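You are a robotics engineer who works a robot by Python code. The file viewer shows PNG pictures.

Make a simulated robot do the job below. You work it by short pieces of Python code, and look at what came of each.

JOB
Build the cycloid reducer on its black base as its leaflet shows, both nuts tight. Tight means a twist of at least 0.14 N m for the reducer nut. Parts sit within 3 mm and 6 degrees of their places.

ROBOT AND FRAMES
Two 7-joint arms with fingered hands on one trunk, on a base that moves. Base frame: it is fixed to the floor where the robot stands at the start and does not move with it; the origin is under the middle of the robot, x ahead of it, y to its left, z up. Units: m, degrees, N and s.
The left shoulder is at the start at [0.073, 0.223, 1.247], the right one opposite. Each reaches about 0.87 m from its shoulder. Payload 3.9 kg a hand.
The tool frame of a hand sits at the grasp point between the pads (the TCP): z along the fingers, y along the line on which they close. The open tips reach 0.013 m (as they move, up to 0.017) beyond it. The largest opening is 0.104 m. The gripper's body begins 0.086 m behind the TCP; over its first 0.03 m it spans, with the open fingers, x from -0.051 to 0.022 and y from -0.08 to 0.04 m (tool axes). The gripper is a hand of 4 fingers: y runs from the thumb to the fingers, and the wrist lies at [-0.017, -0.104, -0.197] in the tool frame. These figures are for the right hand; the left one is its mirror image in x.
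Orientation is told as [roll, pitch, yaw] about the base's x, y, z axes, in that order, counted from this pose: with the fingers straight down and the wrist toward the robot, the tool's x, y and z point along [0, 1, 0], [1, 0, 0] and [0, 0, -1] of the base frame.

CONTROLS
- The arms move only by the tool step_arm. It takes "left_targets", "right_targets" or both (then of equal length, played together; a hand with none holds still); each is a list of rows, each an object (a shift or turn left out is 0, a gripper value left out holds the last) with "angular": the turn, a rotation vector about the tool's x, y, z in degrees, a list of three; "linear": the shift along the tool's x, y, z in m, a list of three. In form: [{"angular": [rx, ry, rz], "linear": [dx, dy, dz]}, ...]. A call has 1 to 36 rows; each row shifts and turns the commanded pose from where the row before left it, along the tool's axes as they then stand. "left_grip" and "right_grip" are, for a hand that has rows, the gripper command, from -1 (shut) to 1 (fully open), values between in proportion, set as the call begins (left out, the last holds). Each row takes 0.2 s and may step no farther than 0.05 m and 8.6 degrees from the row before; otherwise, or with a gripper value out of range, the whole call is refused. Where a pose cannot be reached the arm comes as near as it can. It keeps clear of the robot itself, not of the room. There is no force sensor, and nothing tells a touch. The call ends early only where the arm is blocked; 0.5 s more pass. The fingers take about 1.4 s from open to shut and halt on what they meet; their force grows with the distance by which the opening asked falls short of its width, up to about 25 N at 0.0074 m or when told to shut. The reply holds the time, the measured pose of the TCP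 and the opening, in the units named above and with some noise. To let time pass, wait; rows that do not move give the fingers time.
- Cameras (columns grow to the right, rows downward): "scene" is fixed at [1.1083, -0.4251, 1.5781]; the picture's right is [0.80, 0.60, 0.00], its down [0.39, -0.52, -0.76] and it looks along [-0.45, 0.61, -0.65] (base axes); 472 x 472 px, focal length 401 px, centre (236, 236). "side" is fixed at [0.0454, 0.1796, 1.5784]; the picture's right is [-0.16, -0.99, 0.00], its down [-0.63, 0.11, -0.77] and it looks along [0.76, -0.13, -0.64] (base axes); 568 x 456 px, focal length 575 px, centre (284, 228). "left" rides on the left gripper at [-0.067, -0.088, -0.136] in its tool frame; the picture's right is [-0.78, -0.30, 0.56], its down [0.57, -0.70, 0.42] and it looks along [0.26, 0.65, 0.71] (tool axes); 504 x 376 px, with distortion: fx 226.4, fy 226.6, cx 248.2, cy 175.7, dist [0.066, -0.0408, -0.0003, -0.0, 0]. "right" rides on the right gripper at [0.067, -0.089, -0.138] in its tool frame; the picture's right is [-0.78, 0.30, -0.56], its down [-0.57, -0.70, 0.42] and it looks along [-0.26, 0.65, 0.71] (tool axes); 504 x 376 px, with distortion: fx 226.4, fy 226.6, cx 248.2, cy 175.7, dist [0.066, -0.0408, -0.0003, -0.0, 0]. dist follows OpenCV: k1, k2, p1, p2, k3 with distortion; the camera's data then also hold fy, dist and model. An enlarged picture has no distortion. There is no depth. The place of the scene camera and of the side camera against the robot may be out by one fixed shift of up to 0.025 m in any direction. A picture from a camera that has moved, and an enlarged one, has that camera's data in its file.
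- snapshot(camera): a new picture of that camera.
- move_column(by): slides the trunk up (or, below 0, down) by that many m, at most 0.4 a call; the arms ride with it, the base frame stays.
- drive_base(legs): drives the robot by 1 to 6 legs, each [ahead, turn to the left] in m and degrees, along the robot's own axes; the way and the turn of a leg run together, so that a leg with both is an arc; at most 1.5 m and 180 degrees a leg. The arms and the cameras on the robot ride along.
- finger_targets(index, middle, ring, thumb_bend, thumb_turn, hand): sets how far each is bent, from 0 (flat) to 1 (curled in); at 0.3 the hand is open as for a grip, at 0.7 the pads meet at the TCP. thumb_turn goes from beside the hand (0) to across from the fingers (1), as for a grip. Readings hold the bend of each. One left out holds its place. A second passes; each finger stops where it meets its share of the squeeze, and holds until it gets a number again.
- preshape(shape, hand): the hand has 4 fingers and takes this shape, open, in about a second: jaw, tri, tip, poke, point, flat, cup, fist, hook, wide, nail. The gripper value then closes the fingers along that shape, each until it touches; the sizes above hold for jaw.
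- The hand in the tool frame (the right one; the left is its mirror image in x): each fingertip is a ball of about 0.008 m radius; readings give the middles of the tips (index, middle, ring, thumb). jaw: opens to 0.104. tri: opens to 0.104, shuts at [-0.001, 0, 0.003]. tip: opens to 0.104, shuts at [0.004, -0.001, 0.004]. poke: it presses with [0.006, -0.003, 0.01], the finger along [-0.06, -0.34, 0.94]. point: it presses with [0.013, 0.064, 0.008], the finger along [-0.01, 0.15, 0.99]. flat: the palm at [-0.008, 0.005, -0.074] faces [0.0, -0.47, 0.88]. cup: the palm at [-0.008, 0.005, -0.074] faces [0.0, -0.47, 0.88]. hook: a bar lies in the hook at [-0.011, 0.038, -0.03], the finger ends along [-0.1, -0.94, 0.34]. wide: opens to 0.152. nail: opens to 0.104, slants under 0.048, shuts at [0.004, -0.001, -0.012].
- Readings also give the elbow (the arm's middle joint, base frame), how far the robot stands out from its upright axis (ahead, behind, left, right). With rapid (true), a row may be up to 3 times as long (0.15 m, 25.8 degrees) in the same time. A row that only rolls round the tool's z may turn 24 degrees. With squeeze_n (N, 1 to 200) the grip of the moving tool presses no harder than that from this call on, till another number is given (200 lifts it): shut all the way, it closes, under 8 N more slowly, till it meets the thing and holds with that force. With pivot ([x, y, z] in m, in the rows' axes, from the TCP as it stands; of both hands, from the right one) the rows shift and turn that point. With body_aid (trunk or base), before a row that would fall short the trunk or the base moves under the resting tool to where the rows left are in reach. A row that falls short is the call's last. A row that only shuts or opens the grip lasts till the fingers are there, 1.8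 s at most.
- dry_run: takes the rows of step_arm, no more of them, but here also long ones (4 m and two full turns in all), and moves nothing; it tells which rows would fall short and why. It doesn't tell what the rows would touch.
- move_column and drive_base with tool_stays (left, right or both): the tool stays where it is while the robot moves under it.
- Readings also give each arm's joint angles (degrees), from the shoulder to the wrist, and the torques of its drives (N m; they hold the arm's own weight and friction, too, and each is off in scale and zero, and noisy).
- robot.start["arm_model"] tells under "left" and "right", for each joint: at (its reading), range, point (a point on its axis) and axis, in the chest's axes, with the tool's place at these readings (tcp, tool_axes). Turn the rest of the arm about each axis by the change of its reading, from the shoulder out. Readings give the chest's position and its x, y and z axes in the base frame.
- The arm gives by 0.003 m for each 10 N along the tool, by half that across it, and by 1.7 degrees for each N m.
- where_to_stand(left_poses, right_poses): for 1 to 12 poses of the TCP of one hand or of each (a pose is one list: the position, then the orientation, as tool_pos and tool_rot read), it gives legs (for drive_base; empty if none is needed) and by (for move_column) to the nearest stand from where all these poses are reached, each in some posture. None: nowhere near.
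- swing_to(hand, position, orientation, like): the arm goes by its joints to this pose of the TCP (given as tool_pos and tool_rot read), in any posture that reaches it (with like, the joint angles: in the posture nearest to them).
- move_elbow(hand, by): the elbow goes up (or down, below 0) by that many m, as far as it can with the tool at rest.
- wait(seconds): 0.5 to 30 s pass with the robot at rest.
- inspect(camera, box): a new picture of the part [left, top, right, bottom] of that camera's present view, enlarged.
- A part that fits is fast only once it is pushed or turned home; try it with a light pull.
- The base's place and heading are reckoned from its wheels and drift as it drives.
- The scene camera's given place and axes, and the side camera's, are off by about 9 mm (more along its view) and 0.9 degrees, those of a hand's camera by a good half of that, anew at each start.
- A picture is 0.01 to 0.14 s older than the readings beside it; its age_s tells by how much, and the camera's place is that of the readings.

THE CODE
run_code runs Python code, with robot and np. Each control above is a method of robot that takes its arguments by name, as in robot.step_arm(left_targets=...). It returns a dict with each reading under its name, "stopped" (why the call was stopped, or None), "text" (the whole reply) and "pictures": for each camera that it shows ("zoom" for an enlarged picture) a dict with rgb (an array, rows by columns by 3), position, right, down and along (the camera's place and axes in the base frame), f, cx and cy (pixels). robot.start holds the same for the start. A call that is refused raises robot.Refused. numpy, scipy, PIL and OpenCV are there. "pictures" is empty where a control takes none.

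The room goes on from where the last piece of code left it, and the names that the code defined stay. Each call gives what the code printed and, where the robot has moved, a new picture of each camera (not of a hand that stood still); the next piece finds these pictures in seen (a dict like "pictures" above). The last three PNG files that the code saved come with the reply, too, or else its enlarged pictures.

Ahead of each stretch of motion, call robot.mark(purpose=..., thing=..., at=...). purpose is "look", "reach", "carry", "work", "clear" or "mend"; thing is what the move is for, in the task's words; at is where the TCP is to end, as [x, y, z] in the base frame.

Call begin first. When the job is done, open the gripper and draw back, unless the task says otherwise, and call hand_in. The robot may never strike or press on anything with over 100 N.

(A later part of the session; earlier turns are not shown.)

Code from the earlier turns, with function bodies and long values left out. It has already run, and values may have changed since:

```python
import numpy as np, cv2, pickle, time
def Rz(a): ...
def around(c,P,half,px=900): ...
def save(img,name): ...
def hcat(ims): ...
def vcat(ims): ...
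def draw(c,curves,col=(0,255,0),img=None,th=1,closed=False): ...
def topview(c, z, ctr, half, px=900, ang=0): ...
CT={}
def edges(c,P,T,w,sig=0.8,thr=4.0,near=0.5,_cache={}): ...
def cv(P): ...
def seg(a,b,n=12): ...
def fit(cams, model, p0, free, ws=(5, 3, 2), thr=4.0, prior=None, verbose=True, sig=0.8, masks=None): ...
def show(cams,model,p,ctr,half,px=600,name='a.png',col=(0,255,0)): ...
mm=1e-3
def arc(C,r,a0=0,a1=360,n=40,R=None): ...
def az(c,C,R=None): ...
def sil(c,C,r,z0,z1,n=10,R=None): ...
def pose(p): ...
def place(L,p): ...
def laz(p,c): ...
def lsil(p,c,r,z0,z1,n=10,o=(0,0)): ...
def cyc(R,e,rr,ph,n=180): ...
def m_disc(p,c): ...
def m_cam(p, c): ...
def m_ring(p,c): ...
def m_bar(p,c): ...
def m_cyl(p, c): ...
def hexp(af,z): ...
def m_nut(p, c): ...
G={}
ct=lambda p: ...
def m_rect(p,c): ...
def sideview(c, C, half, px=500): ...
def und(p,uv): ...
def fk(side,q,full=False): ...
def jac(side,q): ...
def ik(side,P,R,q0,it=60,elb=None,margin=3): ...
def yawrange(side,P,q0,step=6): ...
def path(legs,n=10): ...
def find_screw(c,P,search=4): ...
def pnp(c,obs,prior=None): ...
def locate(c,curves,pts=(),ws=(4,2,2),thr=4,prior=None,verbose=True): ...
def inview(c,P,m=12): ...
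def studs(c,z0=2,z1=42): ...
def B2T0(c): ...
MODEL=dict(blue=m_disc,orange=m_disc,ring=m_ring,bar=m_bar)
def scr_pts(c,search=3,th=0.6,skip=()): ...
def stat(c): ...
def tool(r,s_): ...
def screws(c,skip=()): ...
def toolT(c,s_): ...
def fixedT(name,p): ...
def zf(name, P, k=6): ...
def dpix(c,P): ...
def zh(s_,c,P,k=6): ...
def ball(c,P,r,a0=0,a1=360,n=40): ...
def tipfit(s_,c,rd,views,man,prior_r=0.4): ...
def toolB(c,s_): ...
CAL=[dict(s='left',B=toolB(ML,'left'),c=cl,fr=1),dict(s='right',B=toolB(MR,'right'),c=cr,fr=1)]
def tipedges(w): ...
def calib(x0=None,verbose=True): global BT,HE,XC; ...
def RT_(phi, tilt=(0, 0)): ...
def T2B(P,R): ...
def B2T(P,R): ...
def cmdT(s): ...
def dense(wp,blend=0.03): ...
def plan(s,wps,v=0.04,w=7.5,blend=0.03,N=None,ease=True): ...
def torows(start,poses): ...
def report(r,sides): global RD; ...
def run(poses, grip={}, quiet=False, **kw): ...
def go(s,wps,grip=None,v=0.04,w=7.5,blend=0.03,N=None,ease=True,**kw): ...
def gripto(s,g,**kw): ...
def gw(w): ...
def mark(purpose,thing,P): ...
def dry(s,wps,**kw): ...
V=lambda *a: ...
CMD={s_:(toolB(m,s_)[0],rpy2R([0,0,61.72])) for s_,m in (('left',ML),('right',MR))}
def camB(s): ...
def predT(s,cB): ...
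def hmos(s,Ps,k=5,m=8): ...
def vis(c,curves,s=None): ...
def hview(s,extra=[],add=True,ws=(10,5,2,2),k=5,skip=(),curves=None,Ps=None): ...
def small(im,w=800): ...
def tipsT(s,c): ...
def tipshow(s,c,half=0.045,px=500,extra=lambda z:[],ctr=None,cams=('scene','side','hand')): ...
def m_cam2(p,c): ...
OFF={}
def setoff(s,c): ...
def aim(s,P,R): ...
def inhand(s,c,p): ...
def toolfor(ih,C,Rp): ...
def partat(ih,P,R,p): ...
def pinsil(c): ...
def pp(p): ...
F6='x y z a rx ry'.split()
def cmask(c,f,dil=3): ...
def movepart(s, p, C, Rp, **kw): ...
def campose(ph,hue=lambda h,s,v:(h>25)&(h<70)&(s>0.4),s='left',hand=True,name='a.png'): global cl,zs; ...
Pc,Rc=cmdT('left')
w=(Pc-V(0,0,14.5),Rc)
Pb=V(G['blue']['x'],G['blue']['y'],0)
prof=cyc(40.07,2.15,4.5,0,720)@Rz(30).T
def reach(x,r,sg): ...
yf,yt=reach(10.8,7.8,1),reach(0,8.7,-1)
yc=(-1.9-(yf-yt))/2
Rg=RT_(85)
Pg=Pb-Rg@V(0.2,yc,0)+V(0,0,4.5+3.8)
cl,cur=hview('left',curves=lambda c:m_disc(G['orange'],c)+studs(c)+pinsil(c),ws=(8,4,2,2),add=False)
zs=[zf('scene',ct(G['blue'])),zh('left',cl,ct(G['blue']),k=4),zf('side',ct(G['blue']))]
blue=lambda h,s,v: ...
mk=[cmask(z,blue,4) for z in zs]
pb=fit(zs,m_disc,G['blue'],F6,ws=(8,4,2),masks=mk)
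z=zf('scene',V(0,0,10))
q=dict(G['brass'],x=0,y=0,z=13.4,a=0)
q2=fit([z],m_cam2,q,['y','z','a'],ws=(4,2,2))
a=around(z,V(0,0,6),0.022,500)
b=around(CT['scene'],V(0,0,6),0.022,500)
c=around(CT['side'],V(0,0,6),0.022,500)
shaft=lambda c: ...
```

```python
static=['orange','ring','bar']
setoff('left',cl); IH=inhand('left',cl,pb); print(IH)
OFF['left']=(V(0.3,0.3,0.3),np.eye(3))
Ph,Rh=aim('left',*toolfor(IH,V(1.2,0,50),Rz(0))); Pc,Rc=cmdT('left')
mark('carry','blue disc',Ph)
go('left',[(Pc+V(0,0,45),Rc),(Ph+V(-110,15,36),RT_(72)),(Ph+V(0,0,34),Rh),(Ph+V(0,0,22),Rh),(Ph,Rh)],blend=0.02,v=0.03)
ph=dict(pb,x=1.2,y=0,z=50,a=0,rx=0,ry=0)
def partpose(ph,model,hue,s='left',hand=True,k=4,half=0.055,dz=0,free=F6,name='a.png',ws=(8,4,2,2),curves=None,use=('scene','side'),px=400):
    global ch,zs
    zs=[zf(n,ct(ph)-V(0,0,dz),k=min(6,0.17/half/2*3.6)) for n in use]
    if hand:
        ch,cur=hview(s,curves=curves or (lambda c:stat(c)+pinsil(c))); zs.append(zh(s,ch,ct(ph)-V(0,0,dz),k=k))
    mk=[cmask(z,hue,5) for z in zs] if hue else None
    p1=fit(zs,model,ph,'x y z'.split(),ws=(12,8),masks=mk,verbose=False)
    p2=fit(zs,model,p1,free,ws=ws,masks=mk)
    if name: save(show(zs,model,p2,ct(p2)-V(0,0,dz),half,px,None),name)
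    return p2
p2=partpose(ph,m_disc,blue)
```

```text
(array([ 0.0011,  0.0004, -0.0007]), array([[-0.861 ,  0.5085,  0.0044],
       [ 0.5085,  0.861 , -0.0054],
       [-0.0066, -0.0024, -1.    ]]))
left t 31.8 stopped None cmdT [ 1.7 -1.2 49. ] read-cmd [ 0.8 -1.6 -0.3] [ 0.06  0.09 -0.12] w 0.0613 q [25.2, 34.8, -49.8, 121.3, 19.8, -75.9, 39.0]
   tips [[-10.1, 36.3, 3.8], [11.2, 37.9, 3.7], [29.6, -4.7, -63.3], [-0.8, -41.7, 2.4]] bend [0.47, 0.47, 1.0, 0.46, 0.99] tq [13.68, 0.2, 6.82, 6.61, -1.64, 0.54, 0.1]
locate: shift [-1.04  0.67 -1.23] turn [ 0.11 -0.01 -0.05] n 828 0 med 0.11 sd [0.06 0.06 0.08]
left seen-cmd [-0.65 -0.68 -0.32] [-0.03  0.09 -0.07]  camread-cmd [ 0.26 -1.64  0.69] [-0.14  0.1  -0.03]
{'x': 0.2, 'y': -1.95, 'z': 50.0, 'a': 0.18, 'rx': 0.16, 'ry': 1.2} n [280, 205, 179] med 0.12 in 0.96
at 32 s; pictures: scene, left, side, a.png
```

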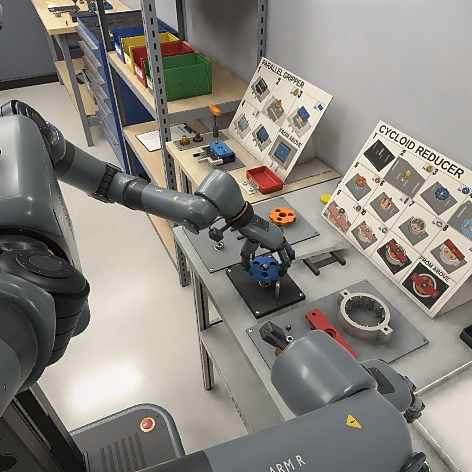

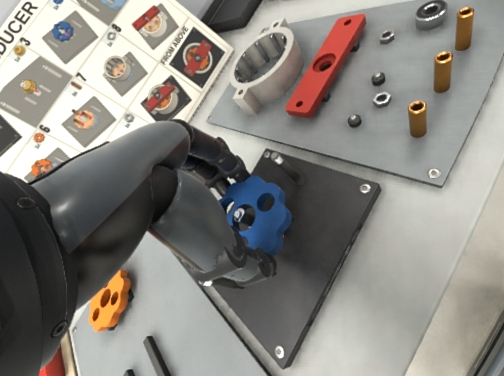

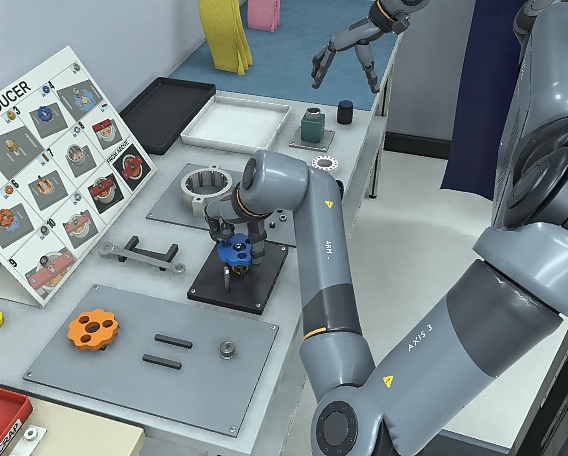

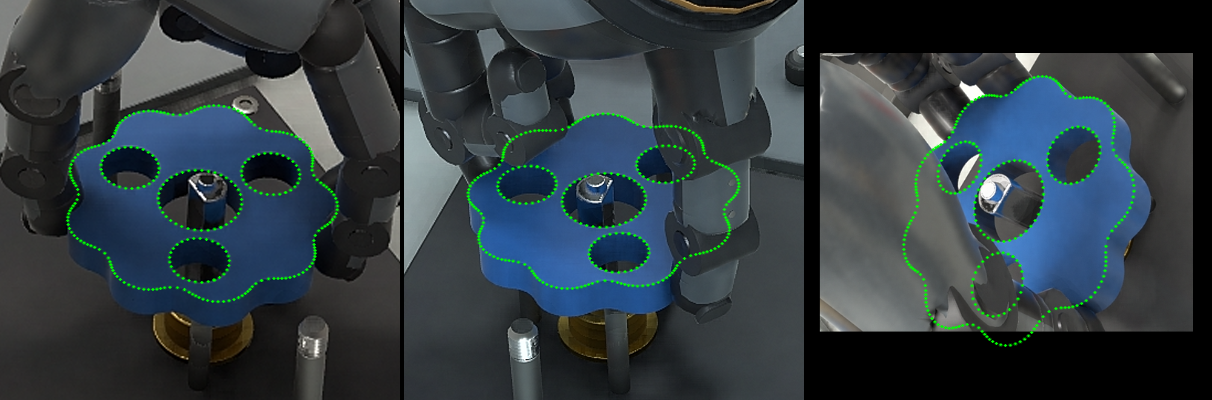

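```python
m_fl=lambda p,c:place([arc([0,0,0],14.2,laz(p,c)-70,laz(p,c)+70,30)],p)
fl=fit([zf('scene',V(0,0,5)),zf('side',V(0,0,5))],m_fl,dict(x=2.1,y=0,z=-0.6),'x y z'.split(),ws=(3,2))
w1=movepart('left',p2,V(2.1,0.1,44),Rz(0)); w2=movepart('left',p2,V(2.1,0.1,24.2),Rz(0))
mark('carry','blue disc',w2[0])
go('left',[w1,w2],v=0.007,blend=0.002)
p2=partpose(dict(p2,x=2.1,y=0,z=24.2,a=0,rx=0,ry=0),m_disc,blue)
```

```text
{'x': 1.86, 'y': 0.46, 'z': 0.1} n [25, 17] med 0.13 in 0.83
left t 33.2 stopped None cmdT [ 3.6  0.8 23.2] read-cmd [ 2.6  0.6 -0.1] [ 0.01  0.14 -0.04] w 0.0613 q [23.3, 34.3, -50.8, 118.2, 18.4, -71.2, 38.7]
   tips [[-10.1, 36.3, 3.8], [11.2, 37.9, 3.7], [29.6, -4.7, -63.3], [-0.8, -41.7, 2.4]] bend [0.47, 0.47, 1.0, 0.46, 0.99] tq [14.03, 0.29, 6.35, 6.85, -1.63, 0.49, 0.05]
locate: shift [-0.59 -1.   -1.02] turn [-0.09 -0.02 -0.07] n 621 0 med 0.15 sd [0.08 0.06 0.1 ]
left seen-cmd [-0.55 -0.66  0.07] [-0.18  0.06  0.09]  camread-cmd [-0.14  0.57  1.28] [-0.09  0.08  0.16]
{'x': 2.25, 'y': 0.14, 'z': 24.54, 'a': 0.14, 'rx': -0.13, 'ry': -0.05} n [281, 196, 177] med 0.11 in 0.96
at 33 s; pictures: scene, left, side, a.png
```

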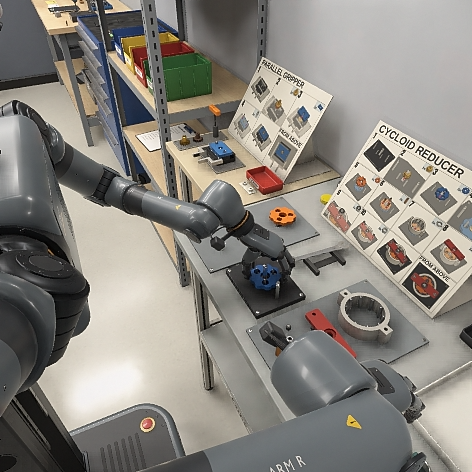

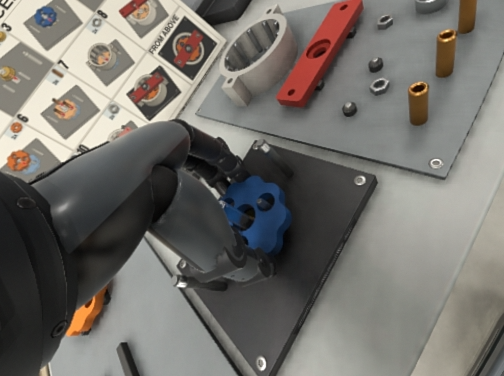

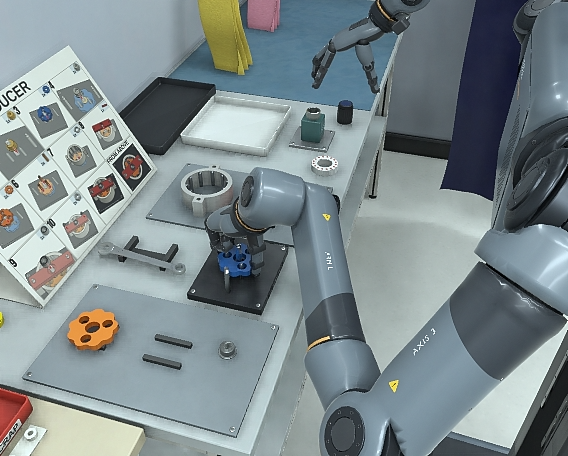

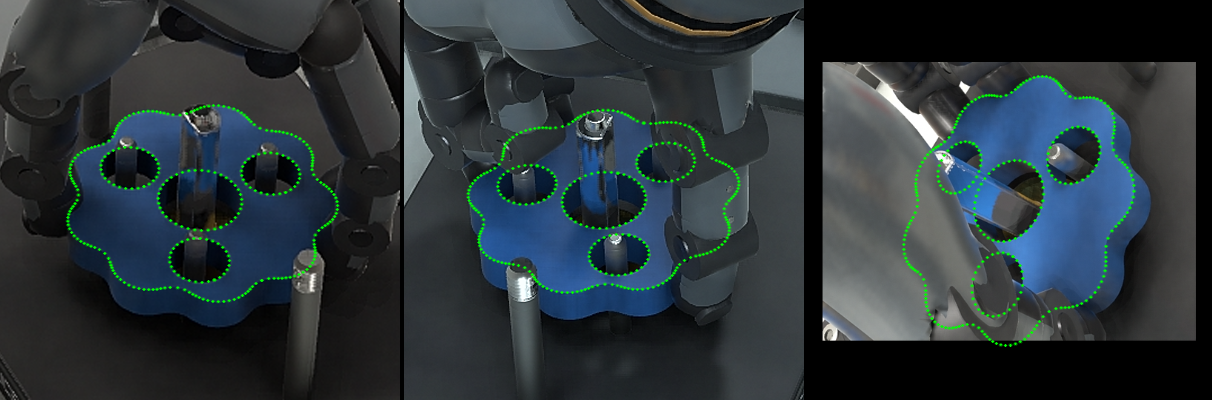

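```python
w2=movepart('left',p2,V(2.05,0.2,12.2),Rz(0))
mark('carry','blue disc',w2[0])
go('left',[w2],v=0.003)
p2=partpose(dict(p2,x=2.1,y=0,z=12.2,a=0,rx=0,ry=0),m_disc,blue)
```

```text
left t 34.8 stopped None cmdT [ 3.4  0.9 10.9] read-cmd [ 1.  -0.4  2.5] [-0.17  0.01  0.1 ] w 0.0612 q [23.2, 34.7, -52.0, 117.1, 17.8, -69.4, 39.4]
   tips [[-10.1, 36.3, 3.8], [11.2, 37.9, 3.7], [29.6, -4.7, -63.3], [-0.8, -41.7, 2.4]] bend [0.47, 0.47, 1.0, 0.46, 0.99] tq [13.34, -0.05, 6.28, 5.97, -1.53, 0.51, 0.05]
locate: shift [ 0.09 -0.65 -0.69] turn [-0.16  0.   -0.01] n 557 0 med 0.15 sd [0.09 0.07 0.09]
left seen-cmd [ 0.1  -0.36  1.77] [-0.29 -0.01  0.2 ]  camread-cmd [0.01 0.69 2.78] [-0.13 -0.01  0.2 ]
{'x': 2.69, 'y': 0.45, 'z': 13.99, 'a': 0.13, 'rx': -0.14, 'ry': -0.06} n [254, 184, 180] med 0.11 in 0.95
at 35 s; pictures: scene, left, side, a.png
```

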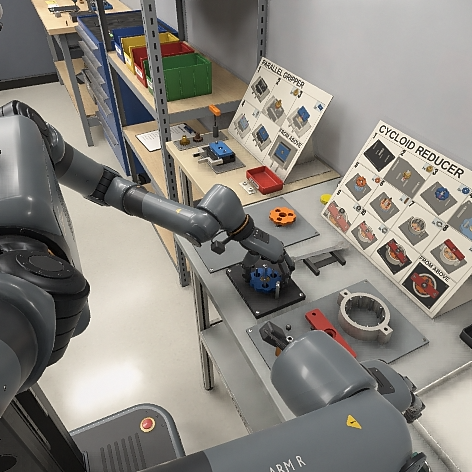

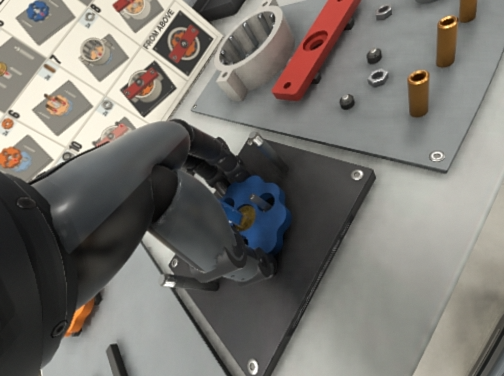

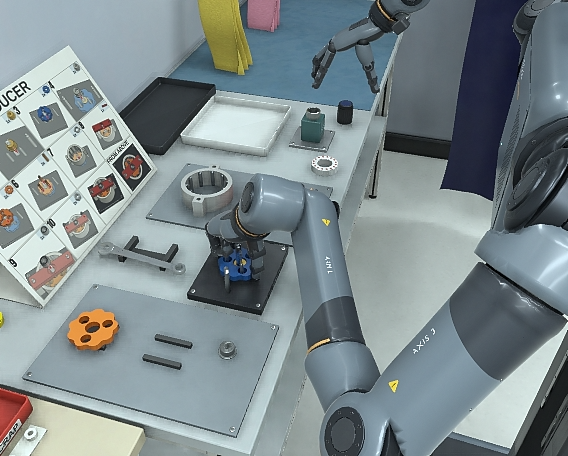

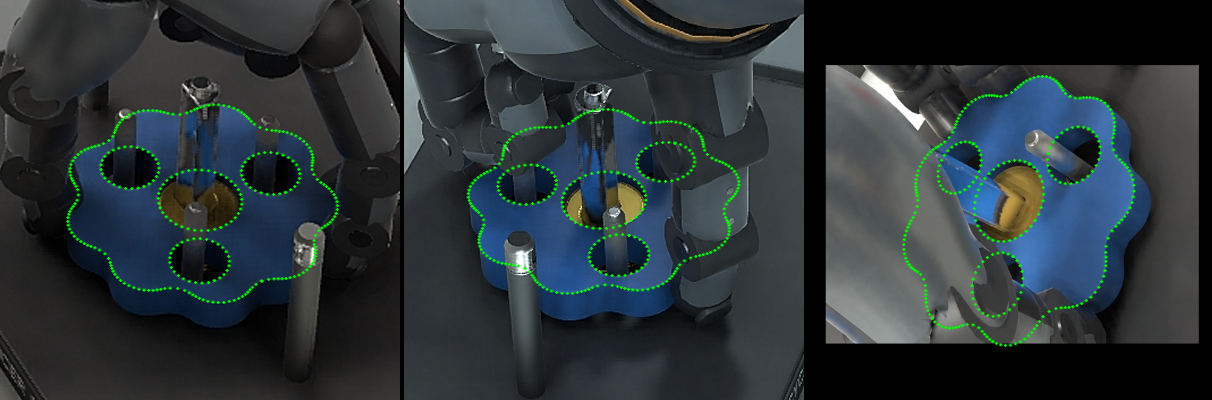

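```python
Pc,Rc=cmdT('left')
mark('clear','blue disc',Pc+V(0,0,70))
gripto('left',gw(78),quiet=True)
G['steel']=dict(G['brass'],x=-165.8,y=-40.9,z=3.85,a=-32,e=-2.07)
p=G['steel']; sc_=V(p['x'],p['y'],0)+Rz(p['a'])@V(p['e'],0,0)
mark('reach','steel cam',sc_+V(0,0,35))
a=plan('left',[(Pc+V(0,0,75),Rc),(sc_+V(50,10,85),RT_(68)),(sc_+V(0,0,35),RT_(70))],v=0.035,blend=0.025)
run({'left':a[:3]},quiet=True) if False else None
r=run({'left':a},{'left':gw(78)}) if False else None
# the fingers close on the way, once they are above the pins
k=next(i for i,(P,R) in enumerate(a) if B2T(P,R)[0][2]>0.06)
r=run({'left':a[:k+1]},quiet=True); r=run({'left':a[k+1:]},{'left':gw(38)})
cl,cur=hview('left',curves=lambda c:stat(c))
zb=[zf('scene',V(0,0,11)),zf('side',V(0,0,11))]
pbl=fit(zb[:1],m_disc,dict(p2,z=11,x=2.1,y=0.2),'x y z a'.split(),masks=[cmask(zb[0],blue,5)],ws=(8,4,2))
zs=[zf('scene',ct(p)),zf('side',ct(p)),zh('left',cl,ct(p))]
ps=fit(zs,m_cam2,p,'x y z a'.split(),ws=(3,2,2))
save(hcat([show(zb[:1],m_disc,pbl,ct(pbl),0.05,380,None),show(zs,m_cam2,ps,ct(ps)-V(0,0,5),0.02,380,None,(255,0,0))]),'a.png')
```

```text
left t 39.3 stopped None cmdT [-167.6  -39.8   35. ] read-cmd [ 1.7  3.4 -1.3] [ 0.2  -0.01  0.01] w 0.0385 q [-1.7, 55.3, -29.9, 135.5, 22.5, -65.5, 37.9]
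   tips [[-9.7, 27.1, 4.1], [10.9, 26.3, 3.9], [29.2, -6.8, -53.7], [0.3, -27.7, 3.2]] bend [0.55, 0.56, 0.95, 0.55, 1.0] tq [8.86, 6.97, 6.9, 6.42, -1.37, 0.39, 0.04]
locate: shift [ 0.67 -0.45 -0.63] turn [ 0.12  0.1  -0.07] n 224 0 med 0.41 sd [0.13 0.1  0.2 ]
left seen-cmd [ 0.11  1.93 -0.29] [0.27 0.18 0.02]  camread-cmd [-0.45  2.02  0.03] [0.15 0.07 0.09]
{'x': 3.93, 'y': -0.68, 'z': 12.49, 'a': -0.32} n [267] med 0.1 in 0.98
{'x': -166.08, 'y': -40.79, 'z': 3.87, 'a': -31.04} n [101, 80, 90] med 0.32 in 0.81
at 39 s; pictures: scene, left, side, a.png
```

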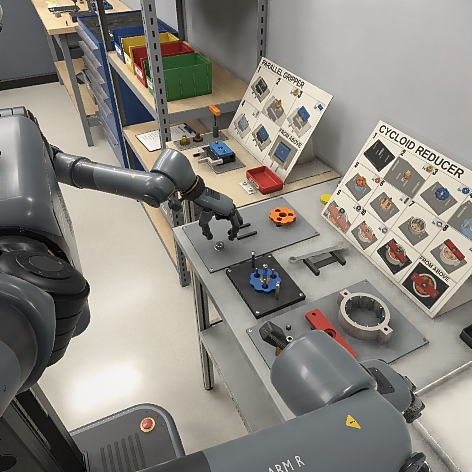

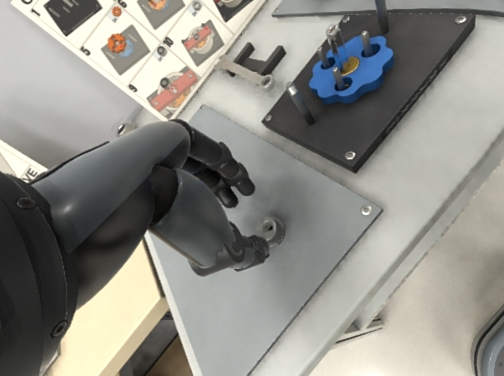

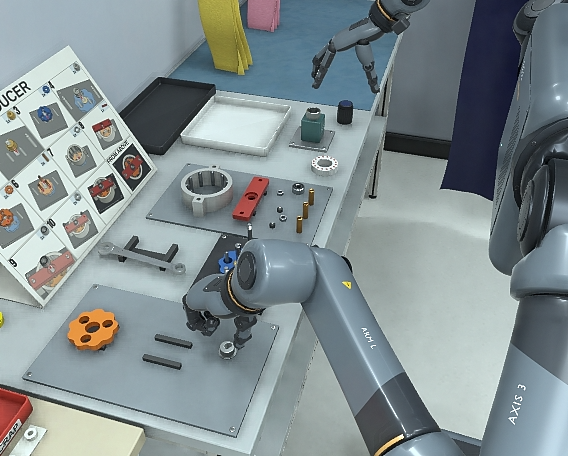

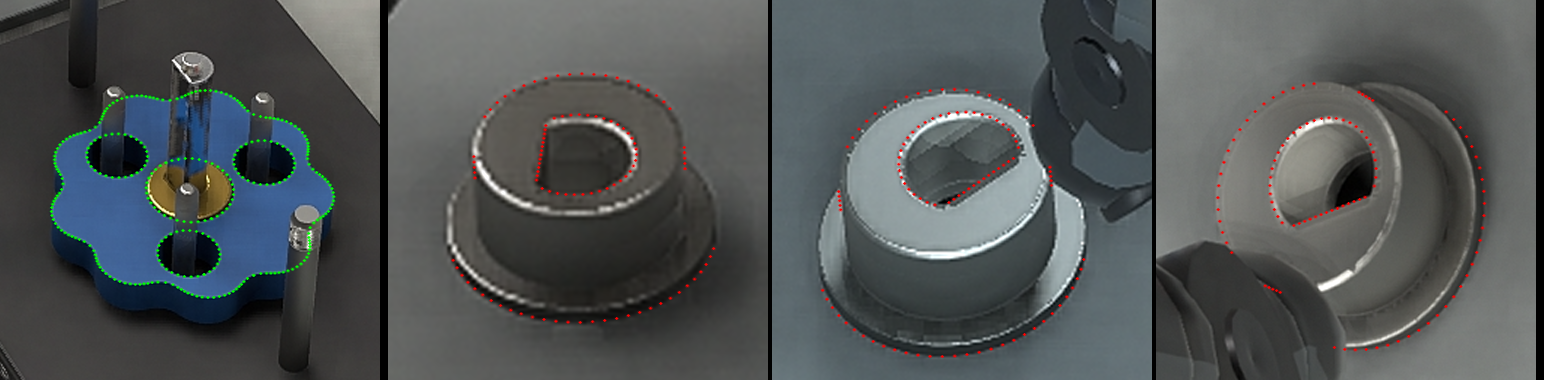

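```python
G['steel']=dict(ps,a=-31.5)
setoff('left',cl); p=G['steel']; sc_=V(p['x'],p['y'],0)+Rz(p['a'])@V(p['e'],0,0); Rg=RT_(70)
Pg=sc_-Rg@V(1.0,0,0)+V(0,0,4.7)
mark('reach','steel cam',Pg)
go('left',[aim('left',Pg,Rg)],v=0.012,quiet=True)
r=run({'left':[CMD['left']]*4},{'left':-1},squeeze_n=9)
G['blueP']=dict(pbl,x=2.6,y=0.15,z=10.9,rx=0,ry=0)
cl,cur=hview('left',curves=lambda c:stat(c)+m_disc(G['blueP'],c),ws=(8,4,2,2),add=False)
zs=[zf('scene',ct(p)),zh('left',cl,ct(p)),zf('side',ct(p))]
ps=fit(zs[:2],m_cam2,p,'x y z'.split(),ws=(10,6),verbose=False); ps=fit(zs[:2],m_cam2,ps,F6,ws=(4,3,2))
save(show(zs,m_cam2,ps,ct(ps)-V(0,0,5),0.022,400,None,(255,0,0)),'a.png')
```

```text
left t 42.5 stopped None cmdT [-167.  -42.    5.] read-cmd [ 0.6  1.  -0.4] [ 0.37 -0.11  0.03] w 0.0161 q [-3.6, 53.6, -32.1, 132.4, 19.1, -61.7, 37.5]
   tips [[-7.8, 13.2, 3.5], [11.3, 13.4, 4.3], [29.9, -7.2, -61.1], [0.6, -17.7, 2.5]] bend [0.67, 0.65, 1.0, 0.62, 1.0] tq [8.2, 5.87, 5.91, 6.28, -1.31, 0.41, 0.05]
locate: shift [-0.73  0.3  -1.66] turn [ 0.04 -0.08  0.03] n 374 0 med 0.16 sd [0.13 0.1  0.23]
left seen-cmd [ 0.13  1.2  -0.35] [ 0.24 -0.12  0.16]  camread-cmd [0.72 0.82 1.28] [ 0.2  -0.04  0.12]
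{'x': -166.7, 'y': -42.09, 'z': 4.52, 'a': -32.33, 'rx': -2.81, 'ry': -0.9} n [64, 73] med 0.38 in 0.78
at 43 s; pictures: scene, left, side, a.png
```

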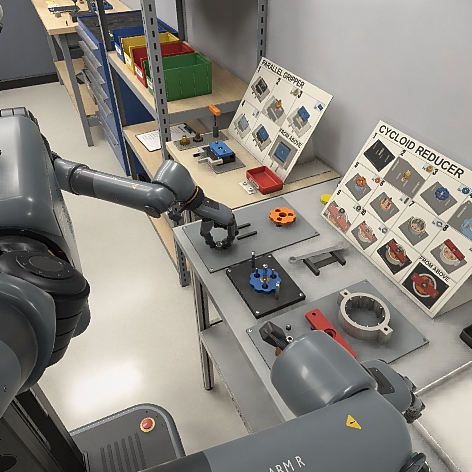

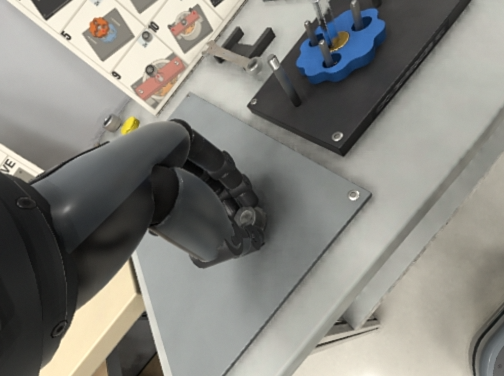

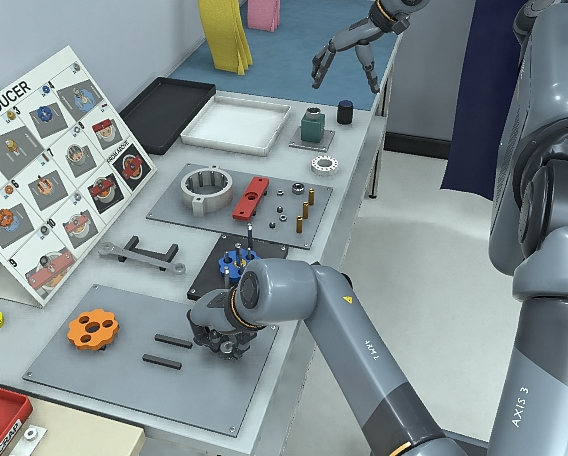

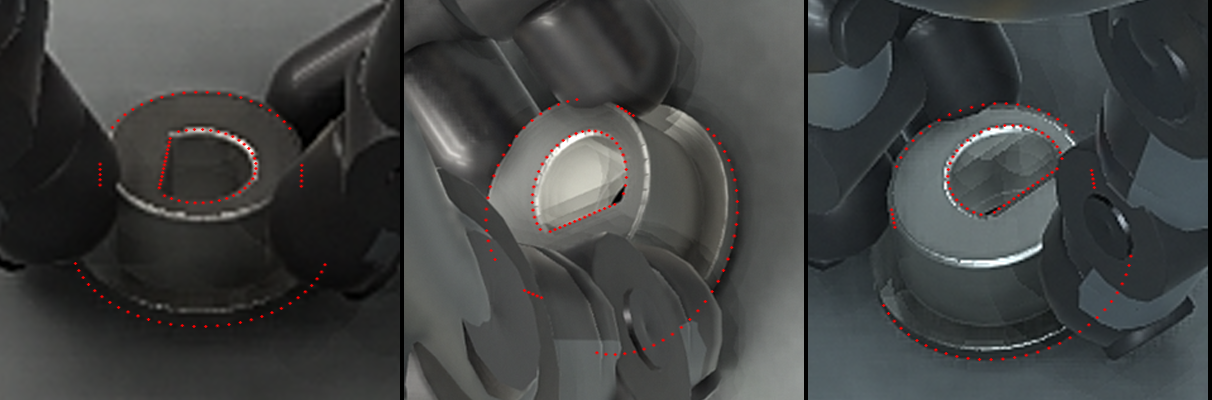

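```python
ps=fit(zs,m_cam2,ps,F6,ws=(3,2))
IH=inhand('left',cl,ps); OFF['left']=(V(0.2,-0.1,0.2),np.eye(3))
Ph,Rh=aim('left',*toolfor(IH,V(0,0,72),Rz(0))); Pc,Rc=cmdT('left')
mark('carry','steel cam',Ph)
go('left',[(Pc+V(0,0,50),Rc),(Ph+V(-85,-15,14),RT_(88)),(Ph+V(-10,0,12),Rh),(Ph,Rh)],blend=0.03,v=0.035)
p2=campose(dict(ps,x=0,y=0,z=72,a=0,rx=0,ry=0),hue=None)
save(vcat([show(zs,m_cam2,p2,ct(p2)-[0,0,.006],0.018,400,None),hcat([topview(z,p2['z']*mm,[0,0],0.014,400) for z in zs])]),'a.png')
```

```text
{'x': -166.74, 'y': -41.95, 'z': 4.34, 'a': -32.62, 'rx': -2.77, 'ry': -1.0} n [65, 70, 84] med 0.36 in 0.77
left t 44.8 stopped None cmdT [-0.9  1.  72.2] read-cmd [ 0.7 -0.2 -0. ] [ 0.01  0.09 -0.3 ] w 0.0157 q [28.8, 20.9, -55.0, 114.9, -3.4, -104.5, 75.1]
   tips [[-7.8, 13.2, 3.5], [11.1, 13.5, 3.2], [30.4, -4.6, -63.2], [0.6, -17.7, 2.5]] bend [0.67, 0.66, 1.0, 0.62, 1.0] tq [13.85, -2.14, 5.61, 6.84, -1.75, 0.25, 0.02]
locate: shift [-0.68  0.16 -1.47] turn [0.03 0.01 0.08] n 541 0 med 0.22 sd [0.08 0.07 0.07]
left seen-cmd [ 0.24 -0.11 -0.18] [-0.09  0.1  -0.29]  camread-cmd [ 1.07 -0.22  1.23] [-0.12  0.09 -0.37]
{'x': 0.22, 'y': -0.33, 'z': 72.04, 'a': 0.12, 'rx': 0.43, 'ry': -0.31} n [80, 55, 64] med 0.42 in 0.76
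at 45 s; pictures: scene, left, side, a.png
```

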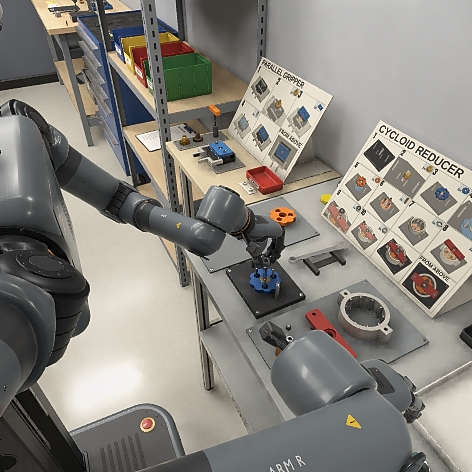

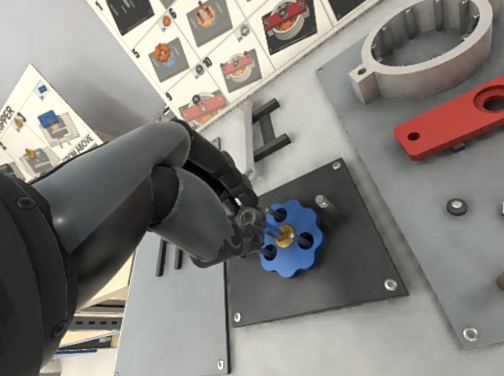

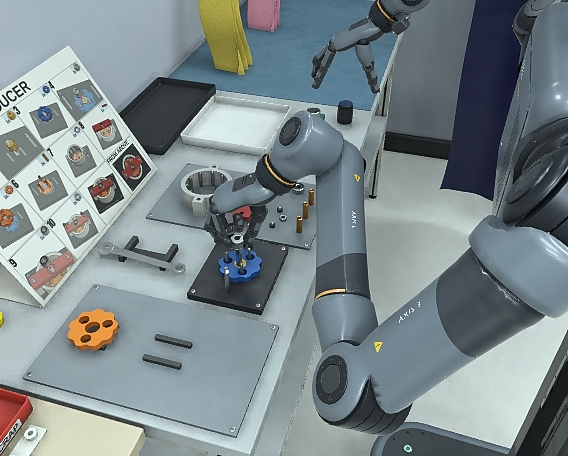

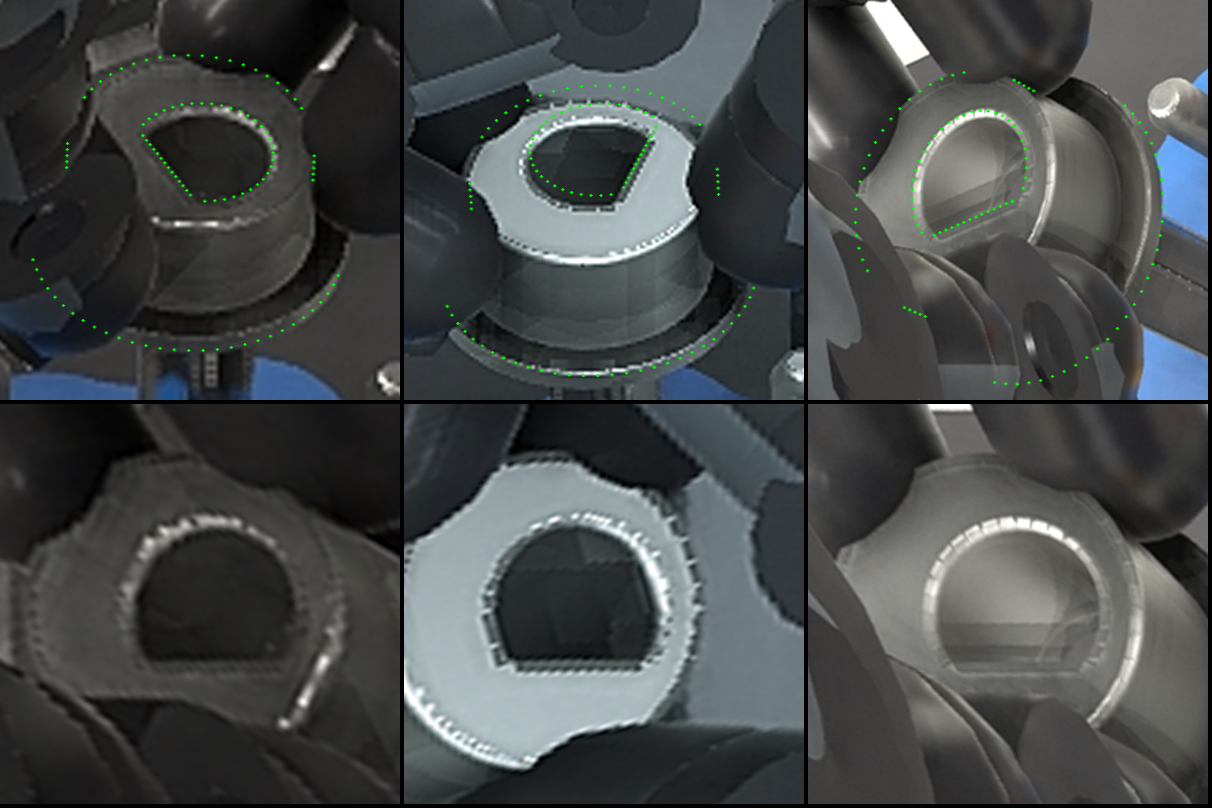

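```python
p3=fit(zs,m_cam2,dict(p2,x=-0.3,y=0.2,z=70.7,a=0,rx=0,ry=0),F6,ws=(3,2,2))
p4=fit(zs[:2],m_cam2,p3,F6,ws=(2,2))
save(vcat([show(zs,m_cam2,p3,ct(p3)-[0,0,.006],0.018,400,None),hcat([topview(z,p3['z']*mm,[0,0],0.014,400) for z in zs])]),'a.png')
```

```text
{'x': -0.35, 'y': 0.49, 'z': 70.63, 'a': 1.76, 'rx': 1.85, 'ry': 2.25} n [82, 86, 59] med 0.28 in 0.81
{'x': -0.38, 'y': 0.43, 'z': 70.64, 'a': 2.11, 'rx': 2.2, 'ry': 2.22} n [82, 86] med 0.28 in 0.8
at 45 s; pictures: a.png
```

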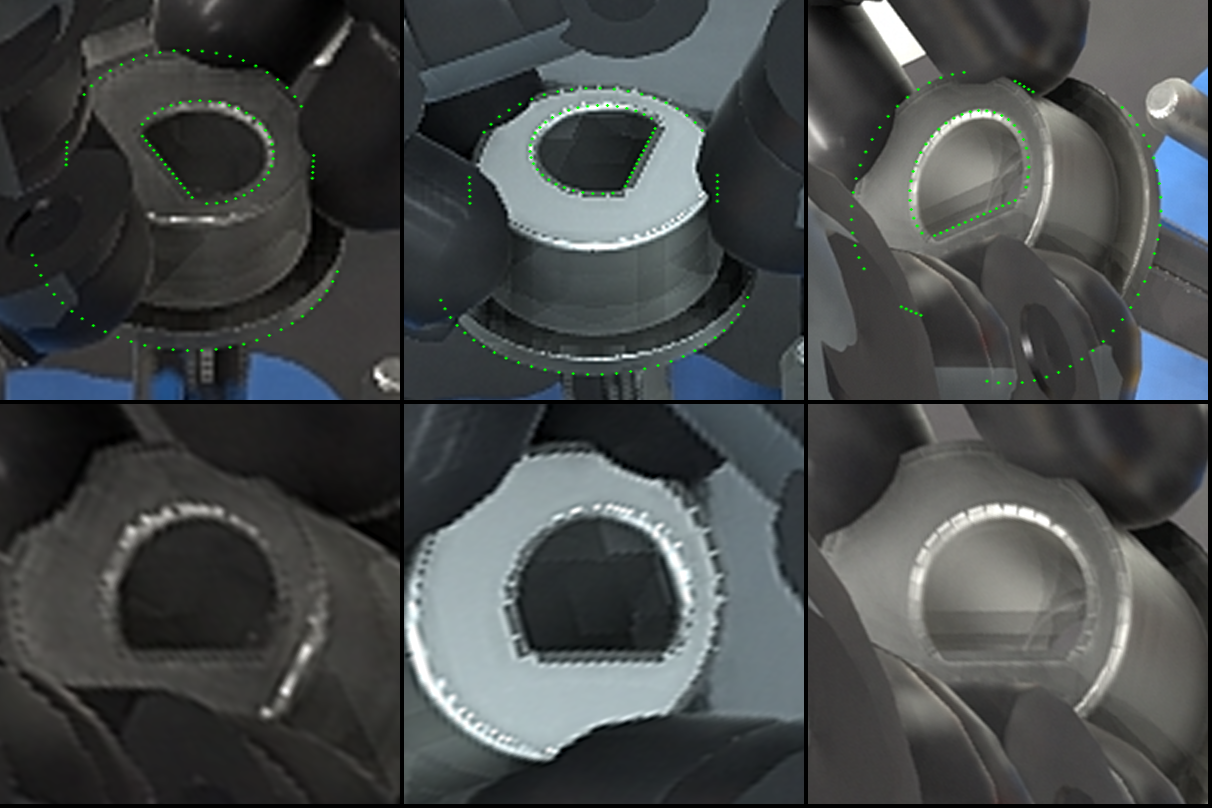

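```python
w=movepart('left',dict(p3,a=1.5),V(0,0.05,67.4),Rz(0))
mark('carry','steel cam',w[0])
go('left',[w],v=0.002,w=1.5)
p2=campose(dict(p3,x=0,y=0,z=67.4,a=0,rx=0,ry=0),hue=None)
save(vcat([show(zs,m_cam2,p2,ct(p2)-[0,0,.006],0.018,400,None),hcat([topview(z,p2['z']*mm,[0,0],0.014,400) for z in zs])]),'a.png')
```

```text
left t 45.9 stopped None cmdT [-0.6  0.6 68.9] read-cmd [ 1.3  1.2 -0.2] [0.02 0.07 0.06] w 0.0137 q [27.7, 21.3, -53.1, 115.7, -0.9, -102.8, 73.9]
   tips [[-7.8, 13.2, 3.5], [11.1, 13.5, 3.2], [29.4, -4.5, -64.1], [-0.5, -17.7, 3.1]] bend [0.67, 0.66, 1.0, 0.63, 1.0] tq [14.99, -2.01, 5.58, 6.27, -1.69, 0.25, 0.0]
locate: shift [ 1.43 -1.77 -1.14] turn [0.08 0.42 0.01] n 479 0 med 0.55 sd [0.11 0.1  0.11]
left seen-cmd [ 0.6  -0.35  1.8 ] [ 0.08  0.45 -0.03]  camread-cmd [0.25 1.22 2.17] [-0.01  0.02 -0.04]
{'x': 0.24, 'y': -0.11, 'z': 67.7, 'a': 5.04, 'rx': 1.92, 'ry': 0.01} n [82, 84, 59] med 0.39 in 0.7
at 46 s; pictures: scene, side, a.png
```

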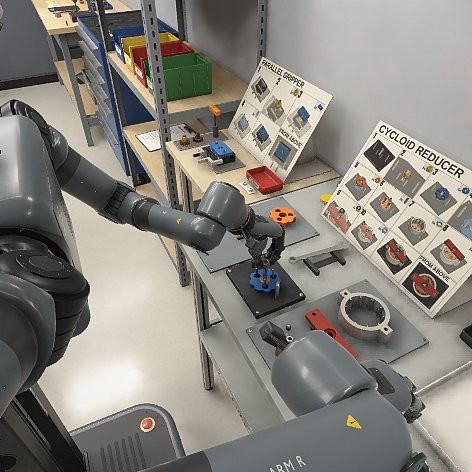

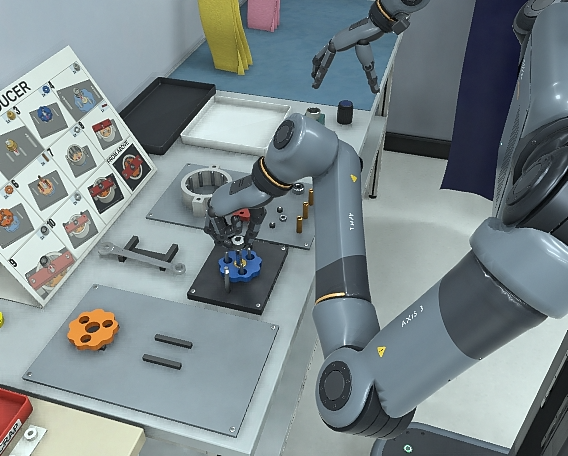

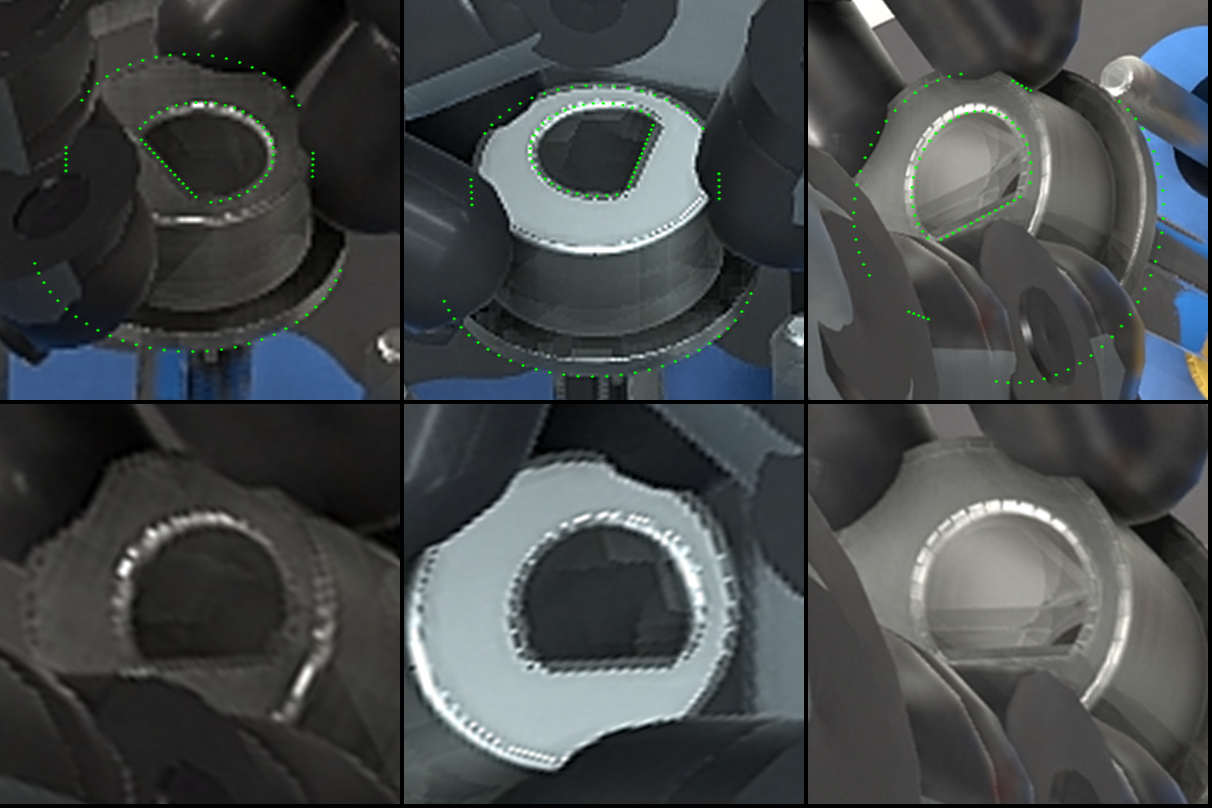

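```python
zb=[zf('scene',V(0,0,11)),zf('side',V(0,0,11))]
G['blueP']=fit(zb,m_disc,G['blueP'],F6,masks=[cmask(z,blue,5) for z in zb],ws=(4,2,2))
static=['blueP','orange','ring','bar']; MODEL['blueP']=m_disc
CAL.pop(); cl,cur=hview('left',curves=lambda c:stat(c)+pinsil(c))
zs[2]=zs[2].at(cl.pos,cl.R)
p4=fit(zs[:2],m_cam2,dict(p2,a=1.5,rx=0,ry=0),F6,ws=(3,2,2))
p3=fit(zs,m_cam2,p4,F6,ws=(4,2,2))
save(show(zs,m_cam2,p3,ct(p3)-[0,0,.006],0.018,400,None),'a.png')
```

```text
{'x': 2.71, 'y': 0.02, 'z': 10.97, 'a': -0.38, 'rx': 0.02, 'ry': -0.0} n [266, 269] med 0.11 in 0.96
locate: shift [ 0.04 -1.52 -1.78] turn [ 0.   -0.03  0.06] n 798 0 med 0.21 sd [0.08 0.06 0.06]
left seen-cmd [ 0.28 -0.39  0.36] [-0.   -0.    0.02]  camread-cmd [0.25 1.22 2.17] [-0.01  0.02 -0.04]
{'x': 0.16, 'y': -0.22, 'z': 67.83, 'a': 2.54, 'rx': 2.32, 'ry': -1.38} n [81, 81] med 0.27 in 0.81
{'x': 0.13, 'y': -0.21, 'z': 67.85, 'a': 2.49, 'rx': 1.5, 'ry': -1.47} n [78, 83, 60] med 0.28 in 0.83
at 46 s; pictures: a.png
```

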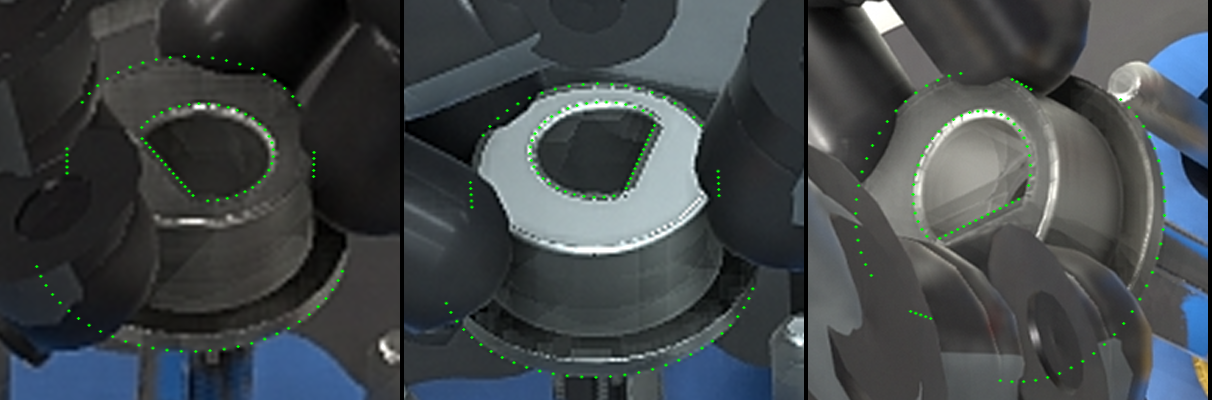

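```python
q=dict(p3,a=2.2,rx=1.5,ry=-1.0)
w1=movepart('left',q,V(0,0.05,67.0),Rz(0)); w2=movepart('left',q,V(0,0.05,60),Rz(0))
mark('carry','steel cam',w2[0])
go('left',[w1,w2],v=0.002,w=1.5,blend=0.0003)
p2=campose(dict(p3,x=0,y=0,z=60.3,a=0,rx=0,ry=0),hue=None)
print(tipsT('left',cl)*1000)
```

```text
left t 47.6 stopped None cmdT [-0.7  0.9 61. ] read-cmd [ 0.6 -0.1  0.1] [ 0.03 -0.1   0.05] w 0.013 q [27.7, 21.5, -53.1, 114.9, 0.6, -101.8, 72.0]
   tips [[-7.8, 13.2, 3.5], [11.1, 13.5, 3.2], [29.4, -4.5, -64.1], [-0.2, -17.1, 3.3]] bend [0.66, 0.66, 1.0, 0.64, 1.0] tq [13.98, -1.85, 5.19, 6.84, -1.68, 0.16, 0.03]
locate: shift [ 0.29  0.23 -1.59] turn [ 0.    0.01 -0.01] n 736 0 med 0.21 sd [0.1  0.07 0.06]
left seen-cmd [ 0.1  -0.45 -0.05] [-0.08 -0.16  0.16]  camread-cmd [-0.17 -0.71  1.52] [-0.09 -0.17  0.16]
{'x': -0.2, 'y': 0.28, 'z': 59.53, 'a': 0.57, 'rx': -1.53, 'ry': 0.06} n [79, 86, 63] med 0.37 in 0.8
[[  4.9303  14.6626  57.0465]
 [-13.7685  11.9453  57.6473]
 [-28.1177  -7.0062 125.6408]
 [  2.2857 -16.4472  58.0821]]
at 48 s; pictures: scene, left, side, a.png
```

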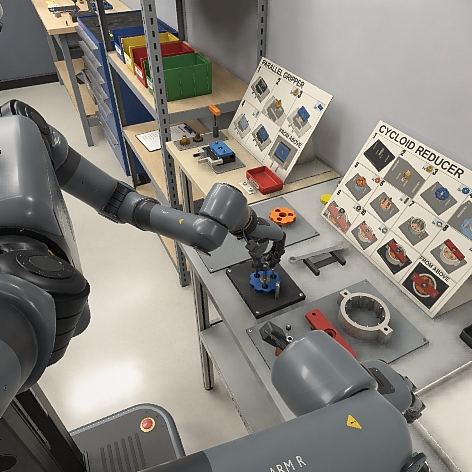

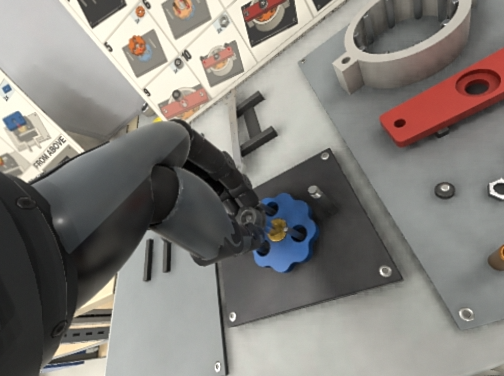

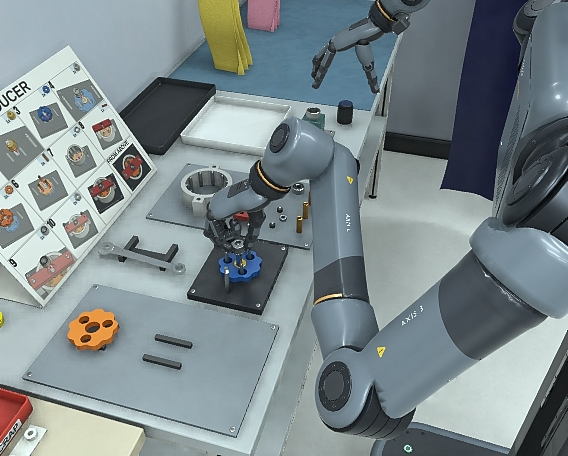

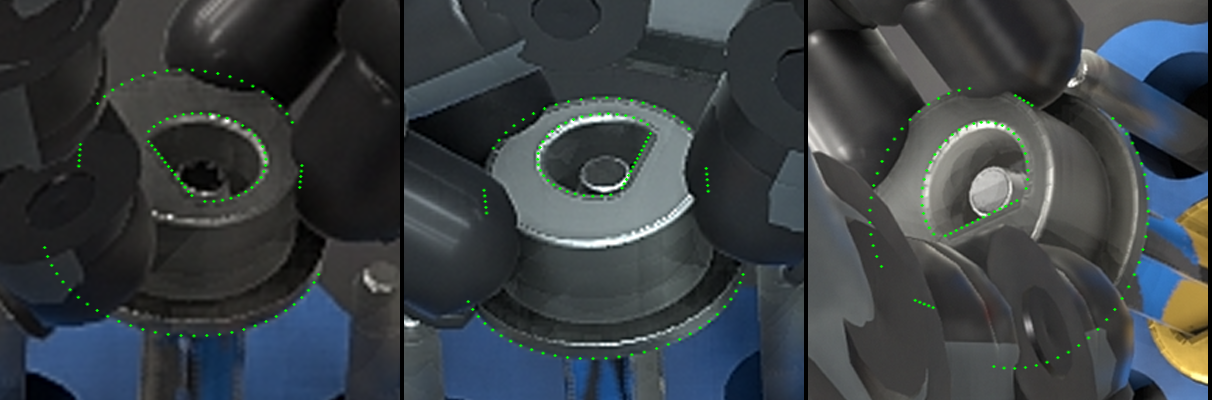

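```python
Pc,Rc=cmdT('left'); w=(Pc-V(0,0,13.5),Rc)
mark('carry','steel cam',w[0])
go('left',[w],v=0.005,quiet=True)
mark('clear','steel cam',w[0])
gripto('left',gw(36),quiet=True)
Pb=V(G['orange']['x'],G['orange']['y'],0)
mark('reach','orange disc',Pb+V(0,0,33))
go('left',[(w[0]+V(0,0,45),Rc),(Pb+V(50,-45,85),RT_(97)),(Pb+V(0,0,33),RT_(95))],grip=gw(86),v=0.04,blend=0.03)
cl,cur=hview('left',curves=lambda c:stat(c))
zs=[zf('scene',V(0,0,20)),zf('side',V(0,0,20))]
save(hcat([show(zs,m_cam2,dict(G['steel'],x=0,y=0,z=25.2,a=0,rx=0,ry=0),V(0,0,20),0.035,400,None),tipshow('left',cl,0.06,400,cams=('scene','hand'))]),'a.png')
```

```text
left t 52.6 stopped None cmdT [-195.2  169.1   33. ] read-cmd [ 1.1 -1.8  2.1] [-0.13  0.06  0.01] w 0.0882 q [29.5, 37.4, -33.2, 93.7, 20.8, -71.4, 47.4]
   tips [[-11.8, 51.4, 5.2], [10.9, 50.1, 4.0], [30.2, -7.0, -53.7], [0.4, -52.1, 3.2]] bend [0.37, 0.37, 0.95, 0.37, 0.98] tq [18.4, 6.34, 7.34, 6.1, -1.66, 0.42, 0.05]
locate: shift [ 0.69 -0.37 -0.91] turn [-0.    0.1   0.03] n 269 0 med 0.17 sd [0.26 0.36 0.34]
left seen-cmd [-0.36 -1.54  2.06] [-0.22  0.11  0.1 ]  camread-cmd [-0.74 -1.12  2.84] [-0.22  0.01  0.06]
at 53 s; pictures: scene, left, side, a.png
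```

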